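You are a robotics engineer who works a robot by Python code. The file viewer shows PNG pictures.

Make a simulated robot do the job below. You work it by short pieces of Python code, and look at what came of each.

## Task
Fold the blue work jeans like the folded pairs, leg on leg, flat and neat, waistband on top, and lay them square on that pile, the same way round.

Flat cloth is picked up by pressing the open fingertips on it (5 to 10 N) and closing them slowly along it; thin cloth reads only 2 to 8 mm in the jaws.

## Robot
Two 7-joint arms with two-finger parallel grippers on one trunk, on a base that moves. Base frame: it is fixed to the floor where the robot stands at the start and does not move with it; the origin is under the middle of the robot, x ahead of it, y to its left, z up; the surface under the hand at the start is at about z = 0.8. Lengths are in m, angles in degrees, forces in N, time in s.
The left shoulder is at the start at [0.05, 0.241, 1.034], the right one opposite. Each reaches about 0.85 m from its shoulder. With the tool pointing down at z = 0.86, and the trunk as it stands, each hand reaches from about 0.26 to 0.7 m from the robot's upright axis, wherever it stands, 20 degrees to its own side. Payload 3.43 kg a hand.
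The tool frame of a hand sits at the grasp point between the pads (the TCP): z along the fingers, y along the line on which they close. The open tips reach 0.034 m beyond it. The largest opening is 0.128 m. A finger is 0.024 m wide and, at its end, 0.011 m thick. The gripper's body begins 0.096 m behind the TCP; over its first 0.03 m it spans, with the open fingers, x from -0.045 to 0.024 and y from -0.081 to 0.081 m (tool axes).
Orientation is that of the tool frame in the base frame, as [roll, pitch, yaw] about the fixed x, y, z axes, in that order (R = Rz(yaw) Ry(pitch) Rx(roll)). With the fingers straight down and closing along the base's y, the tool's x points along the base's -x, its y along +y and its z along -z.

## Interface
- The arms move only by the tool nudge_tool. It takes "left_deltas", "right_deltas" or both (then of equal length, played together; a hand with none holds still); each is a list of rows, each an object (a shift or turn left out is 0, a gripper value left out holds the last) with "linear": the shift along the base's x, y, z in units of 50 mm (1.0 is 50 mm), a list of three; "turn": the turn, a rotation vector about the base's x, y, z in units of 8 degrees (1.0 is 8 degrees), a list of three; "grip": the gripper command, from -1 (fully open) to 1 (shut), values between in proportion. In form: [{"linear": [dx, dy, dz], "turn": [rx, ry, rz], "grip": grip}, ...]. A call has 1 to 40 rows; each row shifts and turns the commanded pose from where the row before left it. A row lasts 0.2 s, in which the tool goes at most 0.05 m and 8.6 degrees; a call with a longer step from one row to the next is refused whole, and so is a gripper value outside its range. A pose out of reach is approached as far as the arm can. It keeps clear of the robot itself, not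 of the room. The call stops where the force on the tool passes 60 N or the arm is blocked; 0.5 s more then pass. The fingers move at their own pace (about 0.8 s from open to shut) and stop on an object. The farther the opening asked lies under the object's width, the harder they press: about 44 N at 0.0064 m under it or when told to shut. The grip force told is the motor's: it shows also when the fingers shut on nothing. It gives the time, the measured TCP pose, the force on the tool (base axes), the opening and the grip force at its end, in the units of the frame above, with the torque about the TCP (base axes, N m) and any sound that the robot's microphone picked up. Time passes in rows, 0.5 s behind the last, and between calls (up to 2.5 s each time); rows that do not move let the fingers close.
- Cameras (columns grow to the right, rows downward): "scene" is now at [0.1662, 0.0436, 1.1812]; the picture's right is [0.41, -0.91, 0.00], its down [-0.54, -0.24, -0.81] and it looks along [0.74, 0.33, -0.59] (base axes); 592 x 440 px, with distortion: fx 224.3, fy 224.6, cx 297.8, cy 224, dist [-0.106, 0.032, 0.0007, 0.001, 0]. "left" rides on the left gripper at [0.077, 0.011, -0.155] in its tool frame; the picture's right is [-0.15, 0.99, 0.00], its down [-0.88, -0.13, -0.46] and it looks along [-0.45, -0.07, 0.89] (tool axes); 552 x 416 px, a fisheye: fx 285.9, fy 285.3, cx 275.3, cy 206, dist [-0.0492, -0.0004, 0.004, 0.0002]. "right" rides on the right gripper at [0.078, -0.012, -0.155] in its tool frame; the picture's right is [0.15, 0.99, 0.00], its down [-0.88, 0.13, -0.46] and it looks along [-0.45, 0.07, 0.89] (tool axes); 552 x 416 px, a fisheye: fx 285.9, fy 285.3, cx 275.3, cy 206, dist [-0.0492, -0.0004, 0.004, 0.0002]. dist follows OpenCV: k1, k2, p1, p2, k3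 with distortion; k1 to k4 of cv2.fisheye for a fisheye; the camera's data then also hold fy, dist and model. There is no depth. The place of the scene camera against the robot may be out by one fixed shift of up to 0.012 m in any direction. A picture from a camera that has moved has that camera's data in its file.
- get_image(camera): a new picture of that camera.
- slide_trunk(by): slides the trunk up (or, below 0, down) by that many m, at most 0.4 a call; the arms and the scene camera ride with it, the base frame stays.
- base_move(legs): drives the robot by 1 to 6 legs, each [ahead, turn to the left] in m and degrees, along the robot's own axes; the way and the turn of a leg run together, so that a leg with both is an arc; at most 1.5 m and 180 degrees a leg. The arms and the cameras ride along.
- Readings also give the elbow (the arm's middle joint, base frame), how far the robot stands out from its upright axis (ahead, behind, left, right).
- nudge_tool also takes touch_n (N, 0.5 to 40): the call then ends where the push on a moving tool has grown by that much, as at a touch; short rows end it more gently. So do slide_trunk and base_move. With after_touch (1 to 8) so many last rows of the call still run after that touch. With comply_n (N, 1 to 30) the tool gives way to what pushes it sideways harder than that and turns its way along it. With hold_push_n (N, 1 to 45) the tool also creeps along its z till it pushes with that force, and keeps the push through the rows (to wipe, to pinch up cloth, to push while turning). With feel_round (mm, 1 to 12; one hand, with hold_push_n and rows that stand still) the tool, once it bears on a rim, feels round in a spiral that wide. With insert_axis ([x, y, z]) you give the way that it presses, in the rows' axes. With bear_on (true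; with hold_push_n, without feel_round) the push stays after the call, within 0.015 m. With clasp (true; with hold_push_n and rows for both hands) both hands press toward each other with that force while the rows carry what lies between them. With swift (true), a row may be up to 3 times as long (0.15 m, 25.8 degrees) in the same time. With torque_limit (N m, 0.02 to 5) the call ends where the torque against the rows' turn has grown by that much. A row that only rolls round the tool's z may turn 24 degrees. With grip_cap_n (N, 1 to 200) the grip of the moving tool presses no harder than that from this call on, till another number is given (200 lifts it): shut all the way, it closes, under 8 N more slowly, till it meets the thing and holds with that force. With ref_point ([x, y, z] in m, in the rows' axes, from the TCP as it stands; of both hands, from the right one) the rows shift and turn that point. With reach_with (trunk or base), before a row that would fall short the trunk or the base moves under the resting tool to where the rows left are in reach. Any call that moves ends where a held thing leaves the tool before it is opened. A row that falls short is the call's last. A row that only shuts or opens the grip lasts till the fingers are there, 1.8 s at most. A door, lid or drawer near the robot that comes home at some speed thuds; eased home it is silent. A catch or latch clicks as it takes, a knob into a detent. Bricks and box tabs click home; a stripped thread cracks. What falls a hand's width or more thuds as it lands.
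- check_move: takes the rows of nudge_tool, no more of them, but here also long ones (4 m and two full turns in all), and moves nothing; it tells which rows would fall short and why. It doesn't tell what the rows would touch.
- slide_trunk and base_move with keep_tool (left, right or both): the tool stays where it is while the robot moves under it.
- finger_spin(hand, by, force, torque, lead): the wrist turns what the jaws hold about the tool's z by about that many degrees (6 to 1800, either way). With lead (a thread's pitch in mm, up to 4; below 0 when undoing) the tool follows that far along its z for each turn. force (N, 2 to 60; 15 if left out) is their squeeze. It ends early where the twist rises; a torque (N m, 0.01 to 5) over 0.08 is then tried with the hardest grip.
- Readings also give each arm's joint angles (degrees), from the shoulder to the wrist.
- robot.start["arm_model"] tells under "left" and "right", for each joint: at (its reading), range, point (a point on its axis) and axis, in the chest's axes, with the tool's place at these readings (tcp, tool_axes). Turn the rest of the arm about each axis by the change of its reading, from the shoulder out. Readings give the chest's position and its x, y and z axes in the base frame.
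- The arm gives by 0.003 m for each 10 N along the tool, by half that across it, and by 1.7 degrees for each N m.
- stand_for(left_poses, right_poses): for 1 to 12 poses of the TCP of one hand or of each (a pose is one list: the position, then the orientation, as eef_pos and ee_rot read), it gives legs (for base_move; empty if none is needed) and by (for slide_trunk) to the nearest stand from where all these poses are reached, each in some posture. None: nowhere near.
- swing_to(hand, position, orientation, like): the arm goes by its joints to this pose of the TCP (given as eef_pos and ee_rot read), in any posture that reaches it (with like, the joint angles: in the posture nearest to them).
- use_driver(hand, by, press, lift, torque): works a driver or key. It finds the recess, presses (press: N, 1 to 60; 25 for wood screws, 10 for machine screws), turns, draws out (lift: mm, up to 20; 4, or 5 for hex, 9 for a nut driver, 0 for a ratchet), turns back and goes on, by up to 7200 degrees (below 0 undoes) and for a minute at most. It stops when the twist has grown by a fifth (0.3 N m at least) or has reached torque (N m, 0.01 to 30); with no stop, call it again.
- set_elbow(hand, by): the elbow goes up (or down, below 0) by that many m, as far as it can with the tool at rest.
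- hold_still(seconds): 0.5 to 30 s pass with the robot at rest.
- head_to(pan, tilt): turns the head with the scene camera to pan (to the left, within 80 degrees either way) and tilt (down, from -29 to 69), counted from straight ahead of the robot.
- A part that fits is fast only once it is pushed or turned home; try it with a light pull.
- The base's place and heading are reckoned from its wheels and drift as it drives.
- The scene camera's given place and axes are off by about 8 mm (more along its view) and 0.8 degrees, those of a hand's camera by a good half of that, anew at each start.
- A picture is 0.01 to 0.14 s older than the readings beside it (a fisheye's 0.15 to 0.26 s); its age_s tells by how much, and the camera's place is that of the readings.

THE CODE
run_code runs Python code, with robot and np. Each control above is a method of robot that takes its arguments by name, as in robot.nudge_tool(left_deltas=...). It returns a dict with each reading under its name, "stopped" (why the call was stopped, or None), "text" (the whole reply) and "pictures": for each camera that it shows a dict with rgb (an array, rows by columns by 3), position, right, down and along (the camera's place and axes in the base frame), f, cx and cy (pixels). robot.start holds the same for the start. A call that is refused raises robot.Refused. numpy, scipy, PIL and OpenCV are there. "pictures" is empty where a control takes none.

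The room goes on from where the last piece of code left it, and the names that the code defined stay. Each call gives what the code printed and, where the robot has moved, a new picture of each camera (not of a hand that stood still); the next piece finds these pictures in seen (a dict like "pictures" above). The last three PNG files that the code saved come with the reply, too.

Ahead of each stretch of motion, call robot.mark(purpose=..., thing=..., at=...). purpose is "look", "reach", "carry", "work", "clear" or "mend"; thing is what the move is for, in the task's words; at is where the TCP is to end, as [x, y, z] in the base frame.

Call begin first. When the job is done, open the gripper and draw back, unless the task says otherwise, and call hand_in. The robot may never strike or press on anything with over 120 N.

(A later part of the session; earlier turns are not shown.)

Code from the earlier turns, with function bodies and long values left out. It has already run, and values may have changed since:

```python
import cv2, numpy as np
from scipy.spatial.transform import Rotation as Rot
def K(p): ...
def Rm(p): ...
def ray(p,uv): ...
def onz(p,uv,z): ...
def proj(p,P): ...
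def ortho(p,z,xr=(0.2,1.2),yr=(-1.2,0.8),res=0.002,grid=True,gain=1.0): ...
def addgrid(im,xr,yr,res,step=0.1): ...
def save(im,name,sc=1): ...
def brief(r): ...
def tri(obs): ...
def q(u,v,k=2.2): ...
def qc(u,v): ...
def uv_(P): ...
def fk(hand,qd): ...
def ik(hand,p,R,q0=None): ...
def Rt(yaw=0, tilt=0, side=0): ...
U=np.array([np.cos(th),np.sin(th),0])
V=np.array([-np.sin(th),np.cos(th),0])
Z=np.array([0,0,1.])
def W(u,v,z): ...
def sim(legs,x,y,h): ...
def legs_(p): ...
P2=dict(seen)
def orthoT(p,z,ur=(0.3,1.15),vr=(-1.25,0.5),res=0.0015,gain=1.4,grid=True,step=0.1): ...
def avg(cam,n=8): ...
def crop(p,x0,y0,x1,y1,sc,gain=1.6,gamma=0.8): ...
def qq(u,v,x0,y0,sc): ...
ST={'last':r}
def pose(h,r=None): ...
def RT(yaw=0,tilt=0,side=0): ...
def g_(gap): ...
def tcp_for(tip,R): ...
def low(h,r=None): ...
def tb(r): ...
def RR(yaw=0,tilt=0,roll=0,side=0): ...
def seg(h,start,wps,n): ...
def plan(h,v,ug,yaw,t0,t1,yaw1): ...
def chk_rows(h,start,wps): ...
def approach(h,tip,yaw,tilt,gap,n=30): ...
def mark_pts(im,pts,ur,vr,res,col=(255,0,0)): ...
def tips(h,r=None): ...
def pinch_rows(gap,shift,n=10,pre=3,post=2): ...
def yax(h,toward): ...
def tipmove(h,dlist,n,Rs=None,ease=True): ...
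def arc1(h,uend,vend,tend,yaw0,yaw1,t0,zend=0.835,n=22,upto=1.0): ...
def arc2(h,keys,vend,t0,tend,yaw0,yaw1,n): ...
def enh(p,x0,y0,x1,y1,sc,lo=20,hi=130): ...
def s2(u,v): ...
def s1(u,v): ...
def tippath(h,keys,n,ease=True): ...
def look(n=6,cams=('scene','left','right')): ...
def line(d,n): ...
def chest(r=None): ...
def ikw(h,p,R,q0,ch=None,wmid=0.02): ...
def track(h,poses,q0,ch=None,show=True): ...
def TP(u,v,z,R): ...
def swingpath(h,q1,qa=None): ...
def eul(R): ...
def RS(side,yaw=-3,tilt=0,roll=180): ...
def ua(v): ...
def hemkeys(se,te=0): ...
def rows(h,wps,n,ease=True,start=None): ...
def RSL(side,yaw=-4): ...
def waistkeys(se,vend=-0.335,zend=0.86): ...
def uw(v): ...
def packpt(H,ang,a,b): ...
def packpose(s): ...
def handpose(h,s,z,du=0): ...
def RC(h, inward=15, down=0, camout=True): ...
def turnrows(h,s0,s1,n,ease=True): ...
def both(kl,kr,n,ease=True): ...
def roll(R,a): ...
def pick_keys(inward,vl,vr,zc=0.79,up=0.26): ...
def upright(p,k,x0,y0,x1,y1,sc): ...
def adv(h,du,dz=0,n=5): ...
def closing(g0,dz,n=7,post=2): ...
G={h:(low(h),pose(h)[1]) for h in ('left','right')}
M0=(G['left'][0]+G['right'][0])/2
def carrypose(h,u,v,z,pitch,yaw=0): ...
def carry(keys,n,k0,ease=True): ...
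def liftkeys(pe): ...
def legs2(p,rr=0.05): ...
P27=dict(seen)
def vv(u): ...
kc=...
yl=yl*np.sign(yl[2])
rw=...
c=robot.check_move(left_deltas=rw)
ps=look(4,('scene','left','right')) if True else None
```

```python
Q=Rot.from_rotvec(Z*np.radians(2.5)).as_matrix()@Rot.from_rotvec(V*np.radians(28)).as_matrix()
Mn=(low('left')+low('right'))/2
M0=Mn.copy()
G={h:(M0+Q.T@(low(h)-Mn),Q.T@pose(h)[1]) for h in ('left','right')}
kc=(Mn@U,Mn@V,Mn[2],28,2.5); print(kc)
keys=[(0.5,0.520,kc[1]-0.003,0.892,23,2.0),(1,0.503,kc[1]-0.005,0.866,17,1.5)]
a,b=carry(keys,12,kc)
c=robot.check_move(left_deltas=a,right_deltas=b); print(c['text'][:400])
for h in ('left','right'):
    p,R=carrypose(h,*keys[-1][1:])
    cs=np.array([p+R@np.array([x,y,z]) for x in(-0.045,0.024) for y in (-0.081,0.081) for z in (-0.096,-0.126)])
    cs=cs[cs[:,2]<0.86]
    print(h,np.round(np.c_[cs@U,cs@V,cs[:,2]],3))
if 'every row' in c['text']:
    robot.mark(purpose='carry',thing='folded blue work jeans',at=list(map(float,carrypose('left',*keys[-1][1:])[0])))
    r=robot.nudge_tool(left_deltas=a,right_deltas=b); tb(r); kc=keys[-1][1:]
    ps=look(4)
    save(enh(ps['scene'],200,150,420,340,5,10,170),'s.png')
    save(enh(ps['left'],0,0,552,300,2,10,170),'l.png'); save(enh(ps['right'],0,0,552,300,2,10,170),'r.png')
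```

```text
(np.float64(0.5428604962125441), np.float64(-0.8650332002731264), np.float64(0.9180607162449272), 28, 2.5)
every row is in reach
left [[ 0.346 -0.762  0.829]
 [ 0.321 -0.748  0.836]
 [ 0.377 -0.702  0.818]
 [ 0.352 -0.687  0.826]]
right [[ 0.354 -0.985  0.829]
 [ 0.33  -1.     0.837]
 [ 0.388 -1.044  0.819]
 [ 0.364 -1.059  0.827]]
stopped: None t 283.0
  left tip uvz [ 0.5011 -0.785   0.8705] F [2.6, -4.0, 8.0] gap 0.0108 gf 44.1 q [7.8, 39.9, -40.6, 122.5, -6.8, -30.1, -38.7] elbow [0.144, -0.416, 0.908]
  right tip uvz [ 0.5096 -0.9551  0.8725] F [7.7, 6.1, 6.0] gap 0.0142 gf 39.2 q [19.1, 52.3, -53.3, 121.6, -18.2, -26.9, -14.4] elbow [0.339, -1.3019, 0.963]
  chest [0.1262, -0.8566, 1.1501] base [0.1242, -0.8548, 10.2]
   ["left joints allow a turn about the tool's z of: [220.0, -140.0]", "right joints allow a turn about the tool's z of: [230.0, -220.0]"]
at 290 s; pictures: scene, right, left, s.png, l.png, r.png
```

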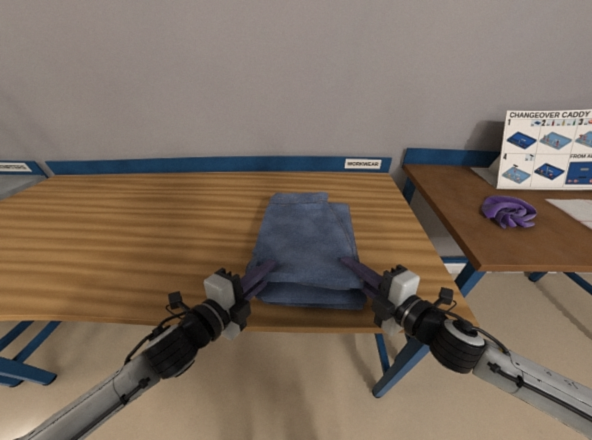

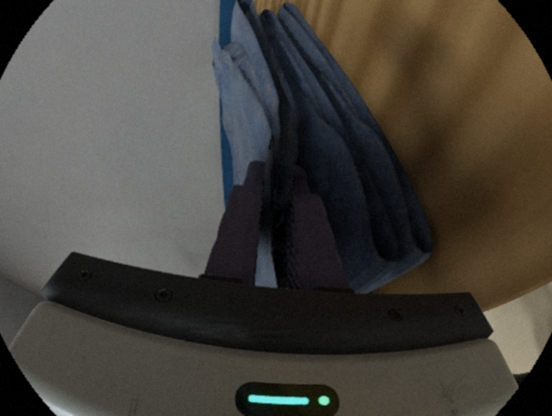

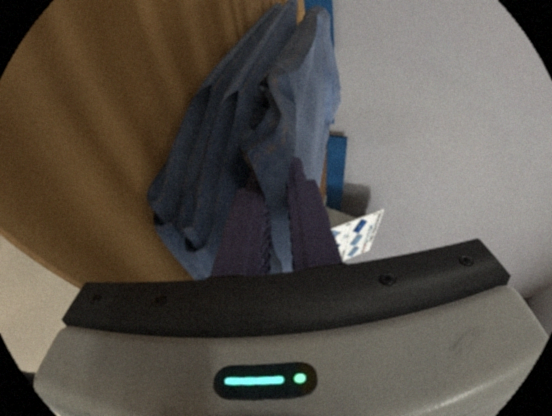

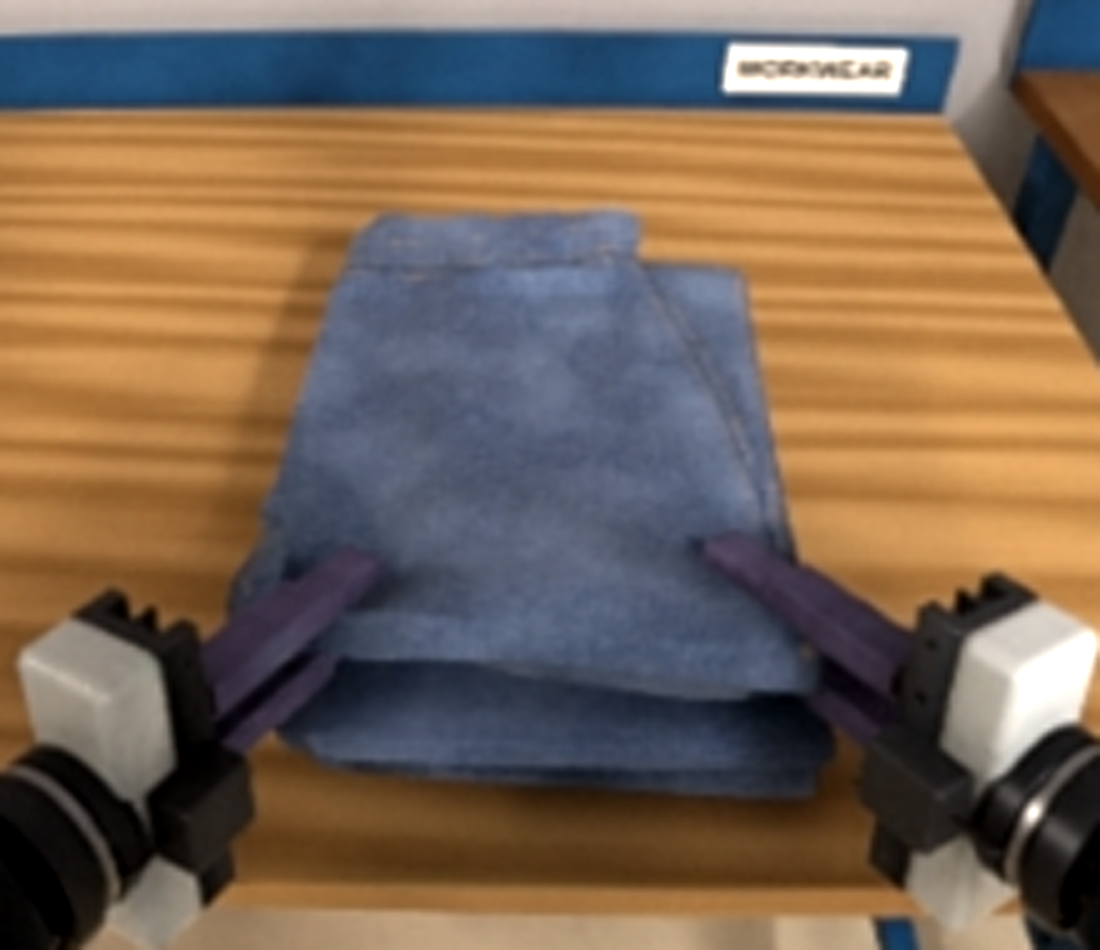

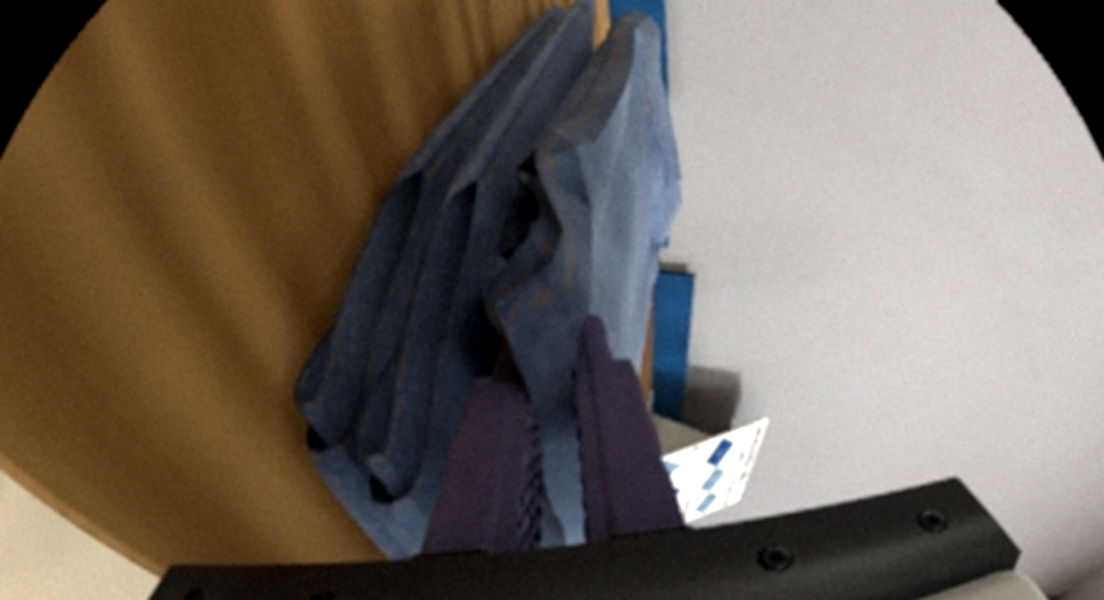

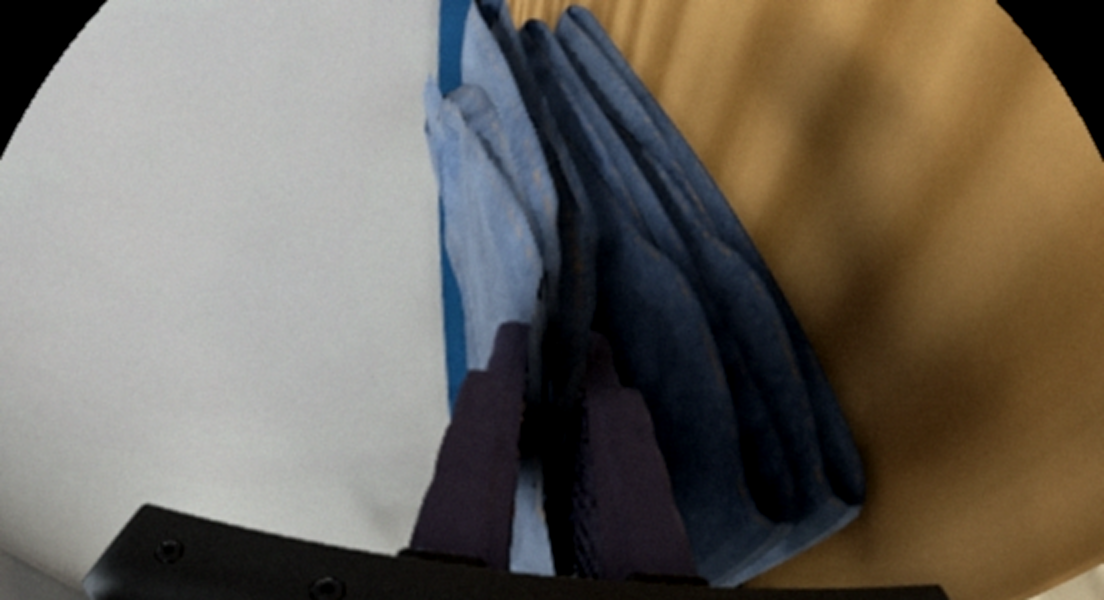

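```python
r=ST['last']; print(r['text'])
for h in ('left','right'):
    p,R=pose(h); pc,Rc=carrypose(h,*kc)
    print(h,np.round(p-pc,4),np.round(np.degrees(Rot.from_matrix(R@Rc.T).as_rotvec()),2))
save(orthoT(ps['scene'],0.875,ur=(0.33,0.88),vr=(-1.1,-0.62),res=0.0006,step=0.05,gain=1.8),'o1.png')
save(orthoT(ps['scene'],0.83,ur=(0.33,0.88),vr=(-1.1,-0.62),res=0.0006,step=0.05,gain=1.8),'o2.png')
```

```text
t: 283.0
left_eef_pos: [0.5952, -0.6781, 0.8788]
left_ee_rot: [104.2, 8.0, 72.1]
left_contact_force: [2.6, -4.0, 8.0]
left_torque: [-0.08, 0.05, 0.31]
left_finger_gap: 0.0108
left_grip_force: 44.1
left_joint angles: [7.8, 39.9, -40.6, 122.5, -6.8, -30.1, -38.7]
left_elbow: [0.144, -0.416, 0.908]
right_eef_pos: [0.6388, -0.8778, 0.8806]
right_ee_rot: [-103.9, 8.3, -49.8]
right_contact_force: [7.7, 6.1, 6.0]
right_torque: [-0.17, -0.22, 0.12]
right_finger_gap: 0.0142
right_grip_force: 39.2
right_joint angles: [19.1, 52.3, -53.3, 121.6, -18.2, -26.9, -14.4]
right_elbow: [0.339, -1.3019, 0.963]
left joints allow a turn about the tool's z of: [220.0, -140.0]
right joints allow a turn about the tool's z of: [230.0, -220.0]
trunk travel left (down, up): [-0.321, 0.08]
robot x, y, heading: [0.1242, -0.8548, 10.2]
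stands out: [0.54, 0.28, 0.5, 0.55]
chest position: [0.1262, -0.8566, 1.1501]
chest axes: [[0.983, 0.1835, 0.0], [-0.1835, 0.983, -0.0002], [0.0, 0.0002, 1.0]]
head pan, tilt: [0.1, 40.1]
left [0.0014 0.0001 0.0044] [ 0.18 -1.11  0.06]
right [0.003  0.0004 0.0054] [ 0.63 -1.    0.12]
at 290 s; pictures: o1.png, o2.png
```

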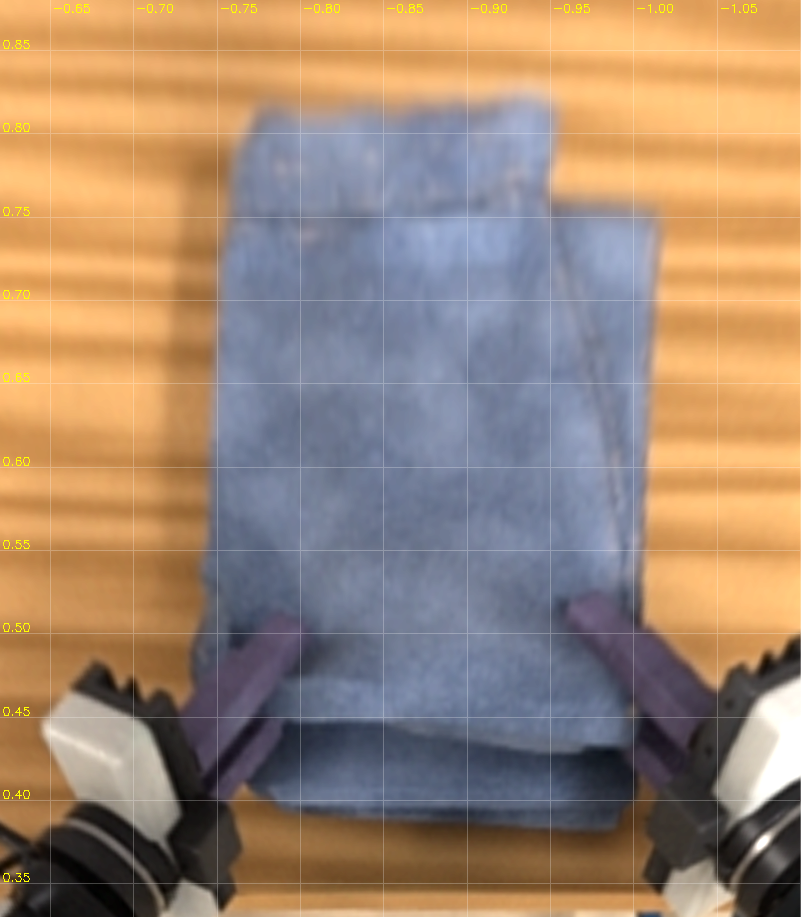

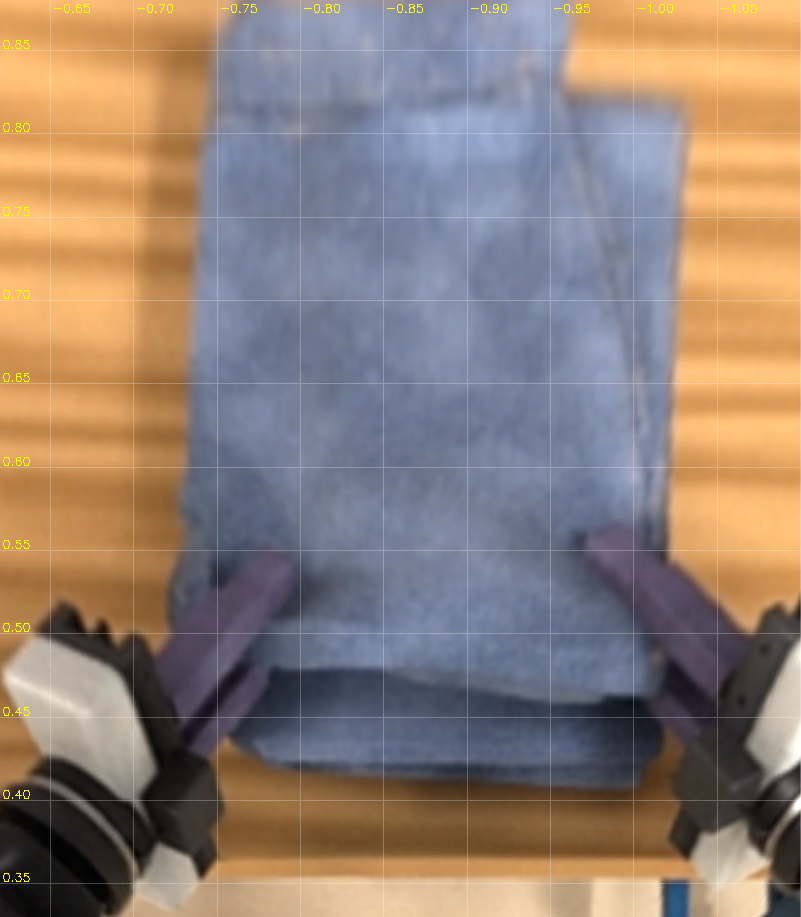

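```python
Rl=pose('left')[1]; Rr=pose('right')[1]
Ll=uv_(low('left')); Lr=uv_(low('right')); print(Ll,Lr)
Rl=carrypose('left',*kc)[1]; Rr=carrypose('right',*kc)[1]
# 1: ease back 7 mm
a1,b1=both([(1,0.492,-0.785,0.868,Rl)],[(1,0.503,-0.955,0.869,Rr)],2,ease=False)
op=[{'grip':g_(0.034)}]*3
def outp(h,L,R,d,z):
    f=R[:,2].copy(); f[2]=0; f/=np.linalg.norm(f)
    return (L[0]-d*(f@U),L[1]-d*(f@V),z)
print(outp('left',(0.492,-0.785),Rl,0.115,0.875),outp('right',(0.503,-0.955),Rr,0.125,0.875))
def seg(h,P0,R,P1,n):
    d=W(*P1)-W(*P0); t=np.linspace(0,1,n+1); t=t-0.6*np.sin(2*np.pi*t)/(2*np.pi)
    return [{'linear':list(map(float,d*x/0.05))} for x in np.diff(t)]
up=[{'linear':[0,0,0.04],'grip':g_(0.034)}]*2+[{'grip':g_(0.034)}]
a2=seg('left',(0.492,-0.785,0.872),Rl,outp('left',(0.492,-0.785),Rl,0.115,0.873),10)
b2=seg('right',(0.503,-0.955,0.873),Rr,outp('right',(0.503,-0.955),Rr,0.125,0.874),10)
c=robot.check_move(left_deltas=a1+up+a2,right_deltas=b1+up+b2); print(c['text'][:600]); print(a1,b1)
```

```text
[[ 0.501 -0.785  0.871]] [[ 0.51  -0.955  0.873]]
(np.float64(0.39222345132313435), np.float64(-0.7278192310813062), 0.875) (np.float64(0.3975479461319054), np.float64(-1.0221182861446898), 0.875)
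every row is in reach
[{'linear': [-0.08802, -0.01487, -0.01978], 'turn': [-0.01137, 0.06931, -0.00355]}, {'linear': [-0.08802, -0.01487, -0.01978], 'turn': [-0.01137, 0.06931, -0.00355]}] [{'linear': [-0.06432, -0.00855, -0.02848], 'turn': [-0.03926, 0.06271, -0.00771]}, {'linear': [-0.06432, -0.00855, -0.02848], 'turn': [-0.03926, 0.06271, -0.00771]}]
at 294 s; pictures: scene
```

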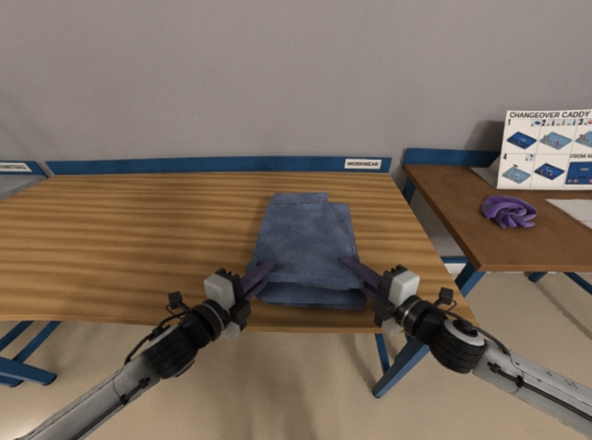

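```python
a1=[{'linear':list(map(float,-0.004*U/0.05))}]*2; b1=[{'linear':list(map(float,-0.0035*U/0.05))}]*2
robot.mark(purpose='carry',thing='folded blue work jeans',at=list(map(float,pose('left')[0]-0.008*U)))
r=robot.nudge_tool(left_deltas=a1,right_deltas=b1); tb(r)
robot.mark(purpose='clear',thing='folded blue work jeans',at=list(map(float,pose('left')[0]+W(0.392,-0.728,0.873)-W(0.492,-0.785,0.87))))
r=robot.nudge_tool(left_deltas=up+a2,right_deltas=up+b2,); tb(r)
ps=look(4)
save(enh(ps['scene'],200,150,420,340,5,10,170),'s.png')
save(enh(ps['left'],0,0,552,300,2,10,170),'l.png'); save(enh(ps['right'],0,0,552,300,2,10,170),'r.png')
```

```text
stopped: None t 296.3
  left tip uvz [ 0.4946 -0.785   0.8703] F [4.4, -4.7, 10.1] gap 0.0108 gf 44.3 q [6.3, 39.9, -40.2, 123.7, -7.9, -30.6, -38.6] elbow [0.138, -0.417, 0.907]
  right tip uvz [ 0.5031 -0.9553  0.8722] F [7.3, 6.6, 4.9] gap 0.0144 gf 38.5 q [17.9, 52.7, -52.9, 122.8, -19.1, -27.4, -14.1] elbow [0.335, -1.304, 0.963]
  chest [0.1264, -0.8565, 1.1501] base [0.1242, -0.8548, 10.2]
   ["left joints allow a turn about the tool's z of: [220.0, -150.0]", "right joints allow a turn about the tool's z of: [230.0, -220.0]"]
stopped: None t 299.8
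  left tip uvz [ 0.3919 -0.7274  0.8708] F [-1.5, -1.6, 5.2] gap 0.0338 gf 0.0 q [-25.9, 51.5, -21.4, 138.9, -19.7, -22.1, -29.6] elbow [0.019, -0.389, 0.962]
  right tip uvz [ 0.3932 -1.0236  0.8732] F [0.0, 0.3, -0.1] gap 0.0342 gf 0.1 q [-23.8, 71.0, -26.8, 137.9, -52.9, -23.8, 16.7] elbow [0.245, -1.375, 1.041]
  chest [0.1261, -0.8568, 1.1487] base [0.1241, -0.8549, 10.2]
   ["left joints allow a turn about the tool's z of: [190.0, -210.0]", "right joints allow a turn about the tool's z of: [310.0, -200.0]"]
at 300 s; pictures: scene, right, left, s.png, l.png, r.png
```

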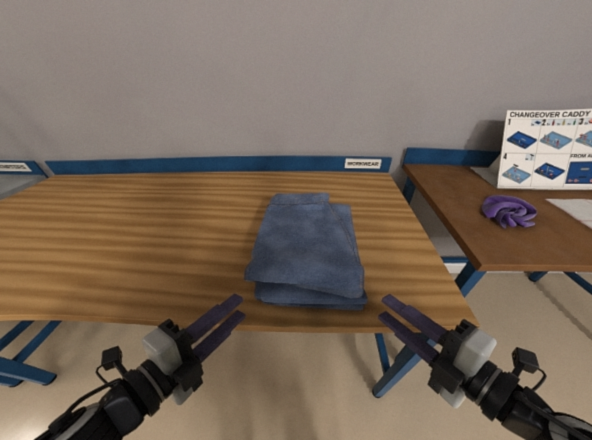

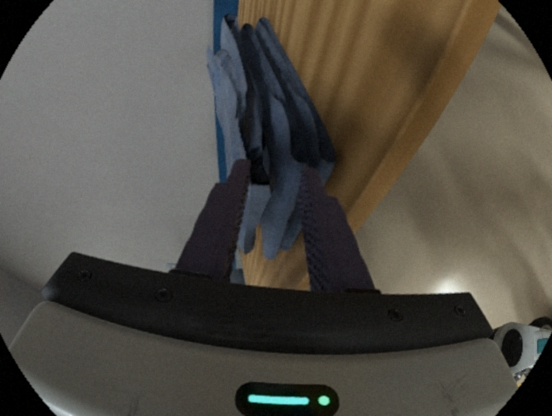

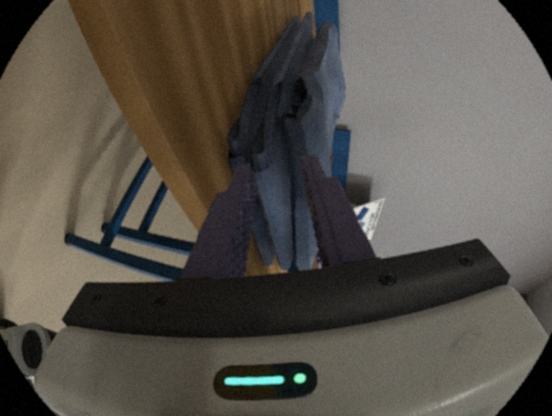

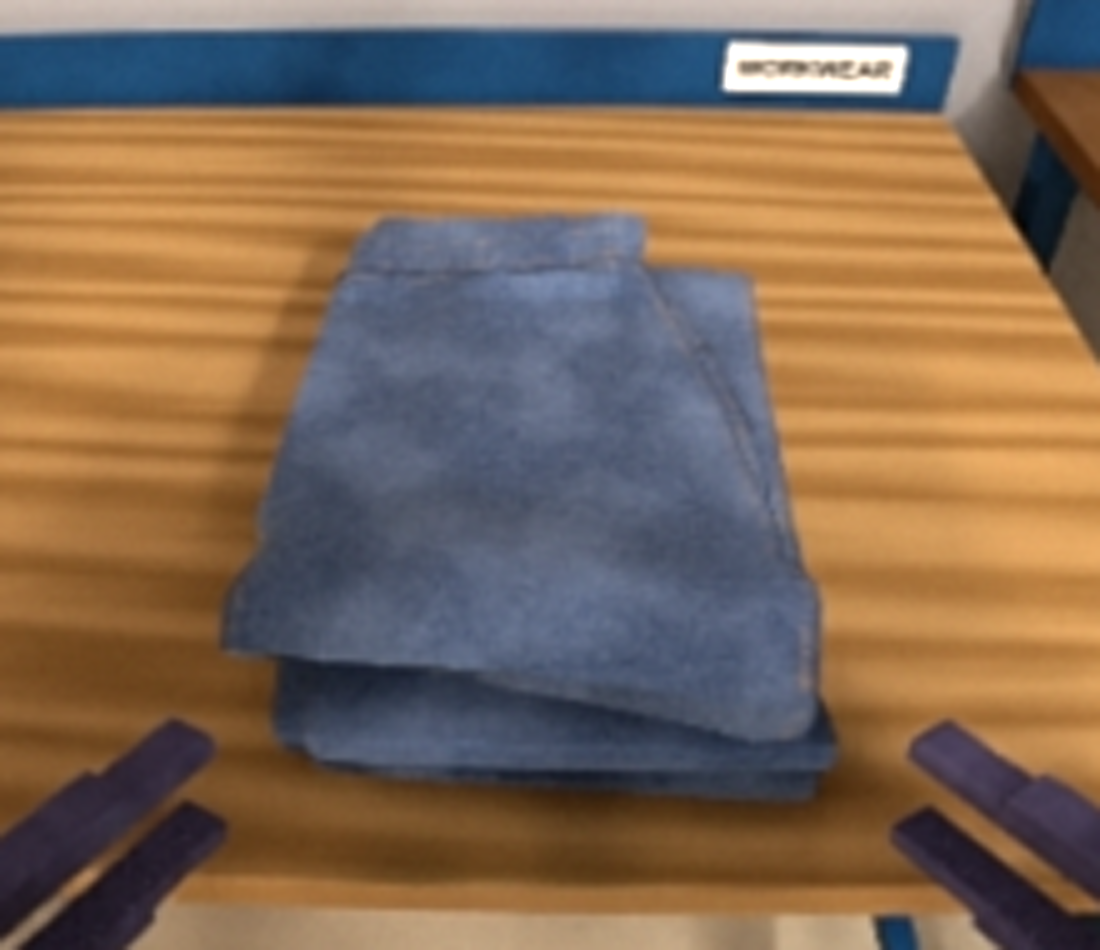

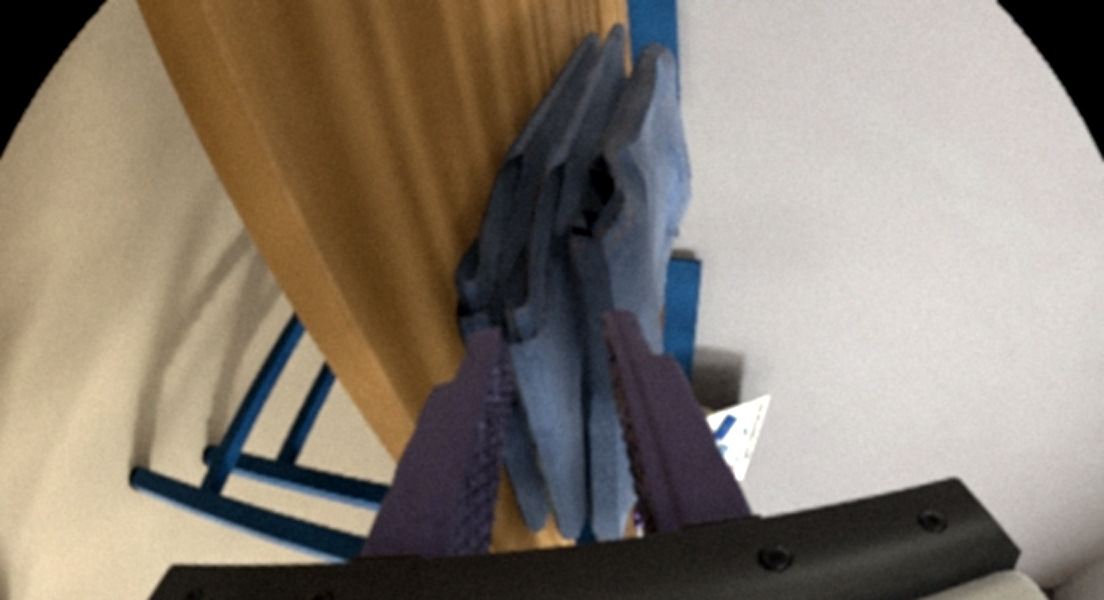

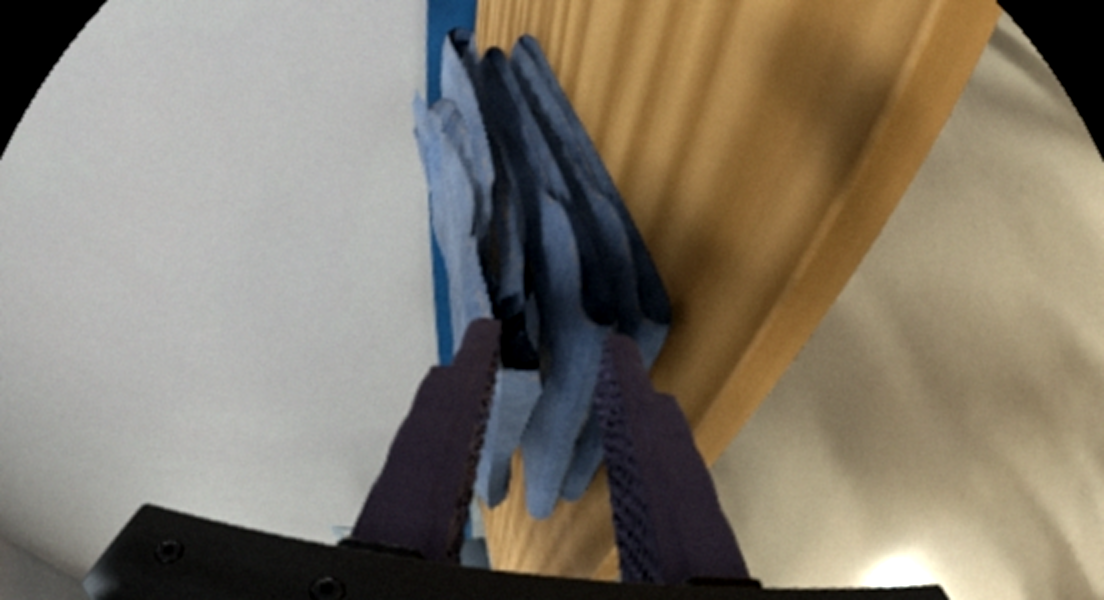

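```python
ps=look(8); PS1=ps
def persp(p,yaw,pitch,fov,wd=1100,ht=600,lo=5,hi=150):
    # upright pinhole view from this camera's place, table axes
    a=np.array([np.cos(np.radians(yaw))*np.cos(np.radians(pitch)),np.sin(np.radians(yaw))*np.cos(np.radians(pitch)),-np.sin(np.radians(pitch))])
    al=a[0]*U+a[1]*V+a[2]*Z; ri=np.cross(al,Z); ri/=np.linalg.norm(ri); dn=np.cross(al,ri)
    f=wd/2/np.tan(np.radians(fov/2))
    X,Y=np.meshgrid(np.arange(wd)-wd/2,np.arange(ht)-ht/2)
    P=np.array(p['position'])+(al+X.ravel()[:,None]/f*ri+Y.ravel()[:,None]/f*dn)*0.4
    uv=proj(p,P).reshape(ht,wd,2).astype(np.float32)
    im=cv2.remap(np.ascontiguousarray(p['rgb']),uv[...,0],uv[...,1],cv2.INTER_CUBIC).astype(np.float32)
    return (np.clip((im-lo)/(hi-lo),0,1)*255).astype(np.uint8),uv
print(uv_(ps['left']['position']),uv_(ps['right']['position']),uv_(ps['scene']['position']))
iL,mL=persp(ps['left'],-40,8,65); iR,mR=persp(ps['right'],42,8,65,hi=130)
save(iL,'l.png'); save(iR,'r.png')
save(orthoT(ps['scene'],0.87,ur=(0.33,0.88),vr=(-1.1,-0.62),res=0.0006,step=0.05,gain=1.8),'o1.png')
```

```text
[[ 0.272 -0.568  0.92 ]] [[ 0.281 -1.188  0.92 ]] [[ 0.152 -0.863  1.289]]
at 300 s; pictures: l.png, r.png, o1.png
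```

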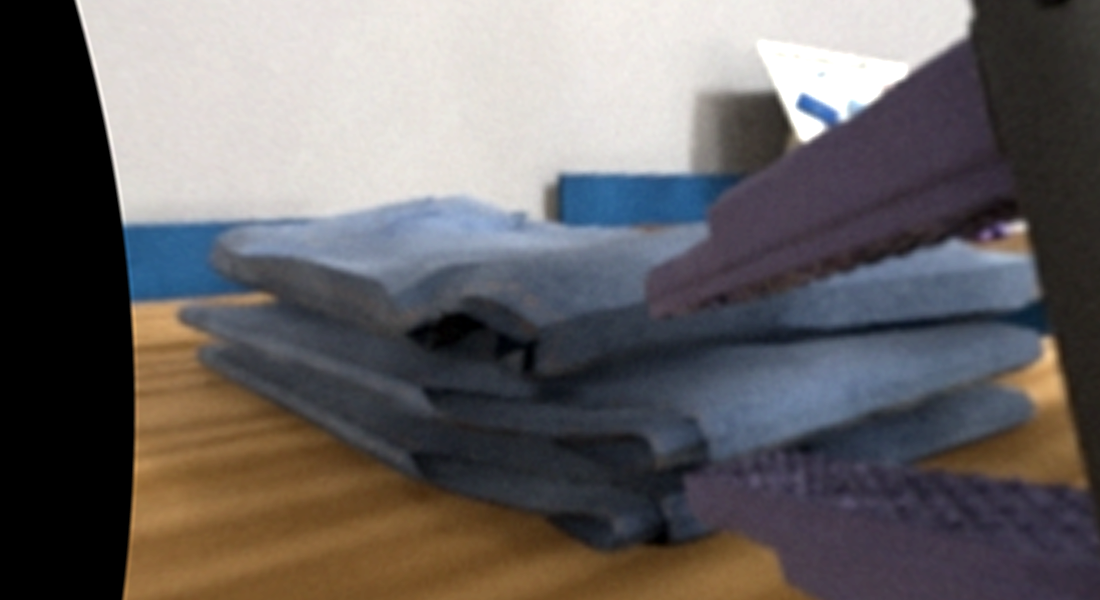

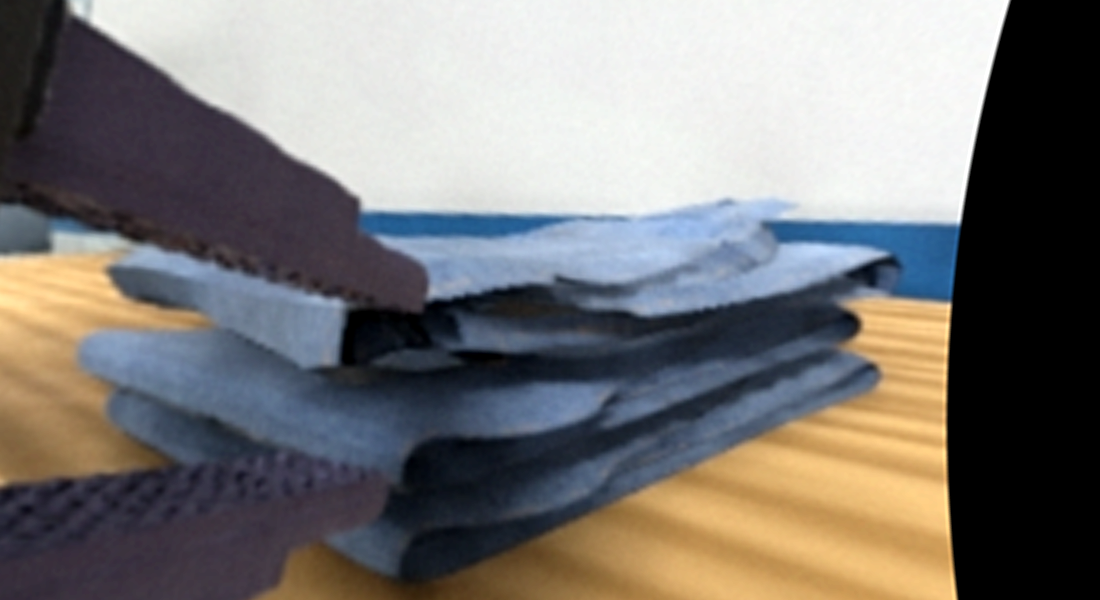

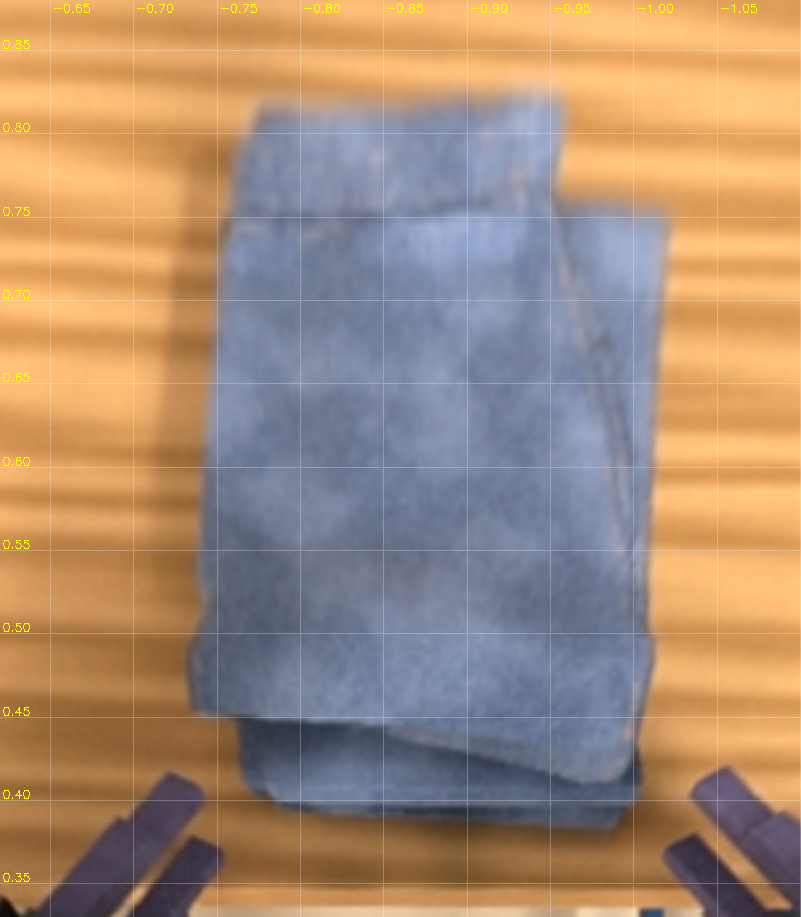

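```python
def S(x,y): return (ps['scene'],(200+(x+0.5)/5-0.5,150+(y+0.5)/5-0.5))
def Lp(x,y): return (ps['left'],tuple(mL[y,x]))
def Rp(x,y): return (ps['right'],tuple(mR[y,x]))
for n,o in {'pack NL':[Lp(535,350),Rp(110,275),S(225,648)],
 'pack NL hand only':[Lp(535,350),Rp(110,275)],
 'pack NR':[Rp(342,340),S(800,728)],
 'pile2 NR':[Rp(400,470),S(832,758),Lp(1040,345)],
 'pile2 NL':[Lp(700,435),Rp(80,355),S(315,752)],
 'pile1 NR':[Rp(400,555),S(815,790),Lp(1030,403)],
 'pack knee R':[Rp(895,258),S(750,275)],
 'pack waist R':[Rp(793,205),S(643,218)],
 'pack waist L':[Lp(215,245),S(378,222)],
 }.items():
    t=tri(o); print(n, t if not isinstance(t,np.ndarray) else uv_(t))
```

```text
pack NL (array([ 0.5755, -0.6414,  0.8693]), [0.0072, 0.0038, 0.0079])
pack NL hand only (array([ 0.5745, -0.6327,  0.8712]), [0.0002, 0.0002])
pack NR (array([ 0.5757, -0.9055,  0.8758]), [0.0017, 0.0017])
pile2 NR (array([ 0.5883, -0.9215,  0.841 ]), [0.0026, 0.006, 0.0066])
pile2 NL (array([ 0.5522, -0.6884,  0.8397]), [0.0106, 0.0036, 0.0098])
pile1 NR (array([ 0.5887, -0.9186,  0.8138]), [0.0029, 0.0072, 0.007])
pack knee R (array([ 0.901 , -0.8799,  0.8785]), [0.0009, 0.0009])
pack waist R (array([ 0.9116, -0.8076,  0.905 ]), [0.0, 0.0])
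pack waist L (array([ 0.9386, -0.615 ,  0.8714]), [0.0111, 0.0111])
at 300 s; pictures: none, as the robot has not moved
```

```python
for n,o in {'pack NL hand only':[Lp(535,350),Rp(110,275)],
 'pack NR':[Rp(342,340),S(800,728)],
 'pack NR hands':[Rp(342,340),Lp(1035,290)],
 'pile2 NR':[Rp(400,470),Lp(1040,345)],
 'pile2 NL':[Lp(700,435),Rp(80,355)],
 'pile1 NR':[Rp(400,555),Lp(1030,403)],
 'pile1 NL':[Rp(108,408),Lp(670,520)],
 'pack knee R':[Rp(895,258),S(750,275)],
 'pack waist R':[Rp(793,205),S(643,218)],
 'pack waist R h':[Rp(793,205),Lp(450,197)],
 }.items():
    t=tri(o); print(n,uv_(t[0]),t[1])
# rays cut with side planes
def onv(o,v):
    p,uv=o; d=ray(p,[uv])[0]; c=np.array(p['position']); return uv_(c+d*(v-c@V)/(d@V))
print('right side v=-1.0:')
for n,o in {'pile1 far':Rp(878,373),'pile2 far':Rp(858,323),'pack far':Rp(900,268),'pack knee top':Rp(880,250),'pack knee bottom':Rp(870,298),'pile2 knee top':Rp(845,308),'pile1 knee top':Rp(840,350)}.items(): print(' ',n,onv(o,-0.995))
print('left side:')
for n,o in {'pile1 far':Lp(198,355),'pile2 far':Lp(180,316),'pack far':Lp(212,255),'pile1 crotch':Lp(415,462),'pile2 crotch':Lp(425,400),'pack crotch':Lp(390,310),'pack buckle top':Lp(470,268)}.items(): print(' ',n,onv(o,-0.735),onv(o,-0.76))
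```

```text
pack NL hand only [[ 0.46  -0.72   0.871]] [0.0002, 0.0002]
pack NR [[ 0.415 -0.99   0.876]] [0.0017, 0.0017]
pack NR hands [[ 0.425 -0.977  0.872]] [0.0015, 0.0015]
pile2 NR [[ 0.428 -1.     0.841]] [0.0018, 0.0018]
pile2 NL [[ 0.43  -0.76   0.842]] [0.0034, 0.0034]
pile1 NR [[ 0.429 -0.997  0.814]] [0.0013, 0.0013]
pile1 NL [[ 0.441 -0.76   0.814]] [0.0027, 0.0027]
pack knee R [[ 0.74  -1.019  0.878]] [0.0009, 0.0009]
pack waist R [[ 0.762 -0.95   0.905]] [0.0, 0.0]
pack waist R h [[ 0.812 -0.925  0.905]] [0.0014, 0.0014]
right side v=-1.0:
  pile1 far [[ 0.79  -0.995  0.805]]
  pile2 far [[ 0.757 -0.995  0.84 ]]
  pack far [[ 0.817 -0.995  0.866]]
  pack knee top [[ 0.783 -0.995  0.879]]
  pack knee bottom [[ 0.772 -0.995  0.852]]
  pile2 knee top [[ 0.738 -0.995  0.85 ]]
  pile1 knee top [[ 0.734 -0.995  0.827]]
left side:
  pile1 far [[ 0.802 -0.735  0.814]] [[ 0.882 -0.76   0.798]]
  pile2 far [[ 0.833 -0.735  0.834]] [[ 0.917 -0.76   0.821]]
  pack far [[ 0.768 -0.735  0.877]] [[ 0.842 -0.76   0.871]]
  pile1 crotch [[ 0.552 -0.735  0.811]] [[ 0.594 -0.76   0.795]]
  pile2 crotch [[ 0.543 -0.735  0.838]] [[ 0.584 -0.76   0.825]]
  pack crotch [[ 0.568 -0.735  0.869]] [[ 0.612 -0.76   0.861]]
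  pack buckle top [[ 0.513 -0.735  0.89 ]] [[ 0.549 -0.76   0.885]]
at 300 s; pictures: none, as the robot has not moved
```

```python
for k,v in list(globals().items()):
    if isinstance(v,dict):
        if 'rgb' in v: print(k,uv_(v['position']),v['rgb'].shape,np.round(v['along'],2))
        else:
            for kk,vv_ in v.items():
                if isinstance(vv_,dict) and 'rgb' in vv_: print(k,kk,uv_(vv_['position']),np.round(vv_['along'],2))
```

```text
seen scene [[ 0.152 -0.863  1.289]] [ 0.75  0.14 -0.64]
seen right [[ 0.281 -1.188  0.92 ]] [ 0.33  0.92 -0.22]
seen left [[ 0.272 -0.568  0.92 ]] [ 0.65 -0.72 -0.23]
P0 scene [[0.171 0.015 1.181]] [ 0.74  0.33 -0.59]
P0 right [[ 0.274 -0.262  1.195]] [ 0.45  0.07 -0.89]
P0 left [[0.225 0.083 1.247]] [ 0.45 -0.07 -0.89]
P1 scene [[ 0.143 -0.085  1.178]] [ 0.65 -0.45 -0.62]
P1 right [[ 0.274 -0.262  1.195]] [ 0.45  0.07 -0.89]
P1 left [[0.225 0.083 1.247]] [ 0.45 -0.07 -0.89]
L [[0.225 0.083 1.247]] (416, 552, 3) [ 0.45 -0.07 -0.89]
S0 [[0.171 0.015 1.181]] (440, 592, 3) [ 0.74  0.33 -0.59]
S1 [[ 0.143 -0.085  1.178]] (440, 592, 3) [ 0.65 -0.45 -0.62]
P2 scene [[ 0.335 -0.257  1.178]] [ 0.71 -0.34 -0.62]
P2 right [[ 0.494 -0.41   1.195]] [ 0.43  0.14 -0.89]
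P2 left [[ 0.389 -0.078  1.247]] [ 0.46  0.01 -0.89]
S2 [[ 0.335 -0.257  1.178]] (440, 592, 3) [ 0.71 -0.34 -0.62]
R2 [[ 0.494 -0.41   1.195]] (416, 552, 3) [ 0.43  0.14 -0.89]
L2 [[ 0.389 -0.078  1.247]] (416, 552, 3) [ 0.46  0.01 -0.89]
P3 scene [[ 0.353 -0.197  1.174]] [ 0.75  0.13 -0.64]
P3 left [[0.897 0.198 1.038]] [ 0.29  0.16 -0.94]
P3 right [[ 0.91  -0.605  1.035]] [ 0.36 -0.05 -0.93]
P4 scene [[ 0.351 -0.197  1.173]] [ 0.76  0.13 -0.64]
P4 right [[ 0.914 -0.585  0.992]] [ 0.41 -0.03 -0.91]
P4 left [[0.92  0.164 0.998]] [ 0.27  0.21 -0.94]
P5 scene [[ 0.353 -0.197  1.174]] [ 0.75  0.13 -0.64]
P5 right [[ 0.841 -0.584  1.047]] [ 0.39 -0.03 -0.92]
P5 left [[0.846 0.163 1.054]] [ 0.27  0.21 -0.94]
P6 scene [[ 0.353 -0.197  1.289]] [ 0.75  0.13 -0.64]
P7 scene [[ 0.353 -0.197  1.288]] [ 0.75  0.13 -0.64]
P7 left [[0.41  0.235 1.042]] [ 0.62 -0.05 -0.78]
P7 right [[ 0.386 -0.624  1.037]] [ 0.59  0.19 -0.78]
P8 scene [[ 0.353 -0.197  1.287]] [ 0.75  0.13 -0.64]
P8 left [[0.481 0.225 1.074]] [ 0.68  0.01 -0.73]
P8 right [[ 0.53  -0.613  1.048]] [ 0.69  0.16 -0.71]
P9 scene [[ 0.353 -0.197  1.287]] [ 0.75  0.13 -0.64]
P9 left [[0.42  0.235 1.034]] [ 0.71 -0.03 -0.7 ]
P9 right [[ 0.427 -0.62   1.008]] [ 0.72  0.19 -0.66]
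P10 scene [[ 0.353 -0.197  1.287]] [ 0.75  0.13 -0.64]
P10 left [[0.35  0.297 1.118]] [ 0.51 -0.1  -0.86]
P10 right [[ 0.341 -0.69   1.108]] [ 0.49  0.24 -0.84]
P11 scene [[ 0.353 -0.197  1.289]] [ 0.75  0.13 -0.64]
P11 left [[ 0.556 -0.051  1.017]] [-0.63 -0.03 -0.78]
P11 right [[ 0.55  -0.488  1.018]] [-0.6  -0.17 -0.78]
P12 scene [[ 0.353 -0.197  1.289]] [ 0.75  0.13 -0.64]
P12 left [[0.718 0.274 1.072]] [-0.46 -0.01 -0.89]
P12 right [[ 0.594 -0.625  1.043]] [-0.45 -0.12 -0.89]
P13 scene [[ 0.353 -0.197  1.289]] [ 0.75  0.13 -0.64]
P13 right [[ 0.619 -0.09   1.009]] [-0.4  -0.52 -0.76]
P14 scene [[ 0.353 -0.197  1.289]] [ 0.75  0.13 -0.64]
P14 right [[ 0.629 -0.495  1.129]] [-0.44 -0.11 -0.89]
PL [[0.704 0.26  0.997]] (416, 552, 3) [-0.43 -0.08 -0.9 ]
P15 scene [[ 0.353 -0.197  1.29 ]] [ 0.75  0.13 -0.64]
P15 right [[ 0.638 -0.553  1.12 ]] [-0.44 -0.12 -0.89]
P16 scene [[ 0.353 -0.197  1.29 ]] [ 0.75  0.13 -0.64]
P17 scene [[ 0.353 -0.197  1.291]] [ 0.75  0.13 -0.64]
P17 left [[ 0.675 -0.349  1.049]] [-0.47  0.18 -0.86]
P17 right [[ 0.638 -0.552  1.12 ]] [-0.44 -0.12 -0.89]
P18 scene [[ 0.353 -0.197  1.291]] [ 0.75  0.13 -0.64]
P18 left [[ 0.667 -0.21   1.15 ]] [-0.44 -0.1  -0.89]
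P18 right [[ 0.638 -0.552  1.119]] [-0.44 -0.12 -0.89]
P19 scene [[ 0.235 -0.196  1.29 ]] [ 0.75  0.13 -0.64]
P19 left [[ 0.541 -0.265  1.062]] [ 0.02  0.46 -0.89]
P19 right [[ 0.589 -0.495  1.079]] [-0.12  0.44 -0.89]
PR [[ 0.581 -0.528  1.063]] (416, 552, 3) [-0.12  0.44 -0.89]
P20 scene [[ 0.236 -0.197  1.29 ]] [ 0.75  0.13 -0.64]
P20 left [[ 0.541 -0.264  1.062]] [ 0.02  0.46 -0.89]
P20 right [[ 0.581 -0.528  1.063]] [-0.12  0.44 -0.89]
P21 scene [[ 0.235 -0.197  1.29 ]] [ 0.75  0.13 -0.64]
P22 scene [[ 0.235 -0.197  1.29 ]] [ 0.75  0.13 -0.64]
P22 left [[ 0.49  -0.147  1.126]] [-0.3   0.07 -0.95]
P22 right [[ 0.601 -0.361  1.125]] [-0.26 -0.15 -0.95]
P23 scene [[ 0.029 -0.195  1.29 ]] [ 0.75  0.13 -0.64]
P23 left [[ 0.284 -0.147  1.126]] [-0.3   0.07 -0.95]
P23 right [[ 0.395 -0.36   1.125]] [-0.26 -0.15 -0.95]
P24 scene [[ 0.029 -0.195  1.29 ]] [ 0.75  0.13 -0.64]
P24 left [[0.15  0.003 0.802]] [ 0.68 -0.73 -0.07]
P24 right [[ 0.149 -0.537  0.802]] [ 0.4   0.91 -0.07]
P25 scene [[ 0.029 -0.195  1.29 ]] [ 0.75  0.13 -0.64]
P25 left [[ 0.192 -0.041  0.82 ]] [ 0.68 -0.73 -0.07]
P25 right [[ 0.191 -0.492  0.821]] [ 0.4   0.92 -0.07]
P26 scene [[ 0.029 -0.195  1.29 ]] [ 0.75  0.13 -0.64]
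P26 left [[ 0.224 -0.045  0.82 ]] [ 0.68 -0.73 -0.06]
P26 right [[ 0.224 -0.485  0.821]] [ 0.39  0.92 -0.07]
P27 scene [[ 0.153 -0.863  1.29 ]] [ 0.75  0.14 -0.64]
P27 right [[ 0.525 -1.145  1.293]] [ 0.14  0.88 -0.46]
P27 left [[ 0.52  -0.706  1.292]] [ 0.44 -0.76 -0.47]
P28 scene [[ 0.153 -0.863  1.289]] [ 0.75  0.14 -0.64]
P28 left [[ 0.483 -0.68   1.047]] [ 0.54 -0.74 -0.41]
P28 right [[ 0.502 -1.118  1.047]] [ 0.19  0.9  -0.4 ]
P29 scene [[ 0.153 -0.863  1.29 ]] [ 0.75  0.14 -0.64]
P29 left [[ 0.431 -0.679  0.988]] [ 0.61 -0.72 -0.33]
P29 right [[ 0.45  -1.117  0.988]] [ 0.26  0.91 -0.32]
P30 scene [[ 0.152 -0.863  1.29 ]] [ 0.75  0.14 -0.64]
P30 left [[ 0.427 -0.622  0.988]] [ 0.61 -0.72 -0.32]
ps scene [[ 0.152 -0.863  1.289]] [ 0.75  0.14 -0.64]
ps left [[ 0.272 -0.568  0.92 ]] [ 0.65 -0.72 -0.23]
ps right [[ 0.281 -1.188  0.92 ]] [ 0.33  0.92 -0.22]
PS1 scene [[ 0.152 -0.863  1.289]] [ 0.75  0.14 -0.64]
PS1 left [[ 0.272 -0.568  0.92 ]] [ 0.65 -0.72 -0.23]
PS1 right [[ 0.281 -1.188  0.92 ]] [ 0.33  0.92 -0.22]
at 300 s; pictures: none, as the robot has not moved
```

```python
kw=dict(ur=(0.36,0.88),vr=(-1.08,-0.66),res=0.0007,step=0.05,gain=1.8)
a=orthoT(P27['scene'],0.85,**kw); b=orthoT(ps['scene'],0.88,**kw)
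save(np.hstack([a,b]),'o1.png')
a=orthoT(P2['scene'],0.85,ur=(0.55,1.1),vr=(-1.1,-0.62),res=0.0007,step=0.05,gain=1.8)
a2=orthoT(P2['right'],0.85,ur=(0.55,1.1),vr=(-1.1,-0.62),res=0.0007,step=0.05,gain=1.8)
save(np.hstack([a,a2]),'o2.png')
```

```text
at 300 s; pictures: o1.png, o2.png
```

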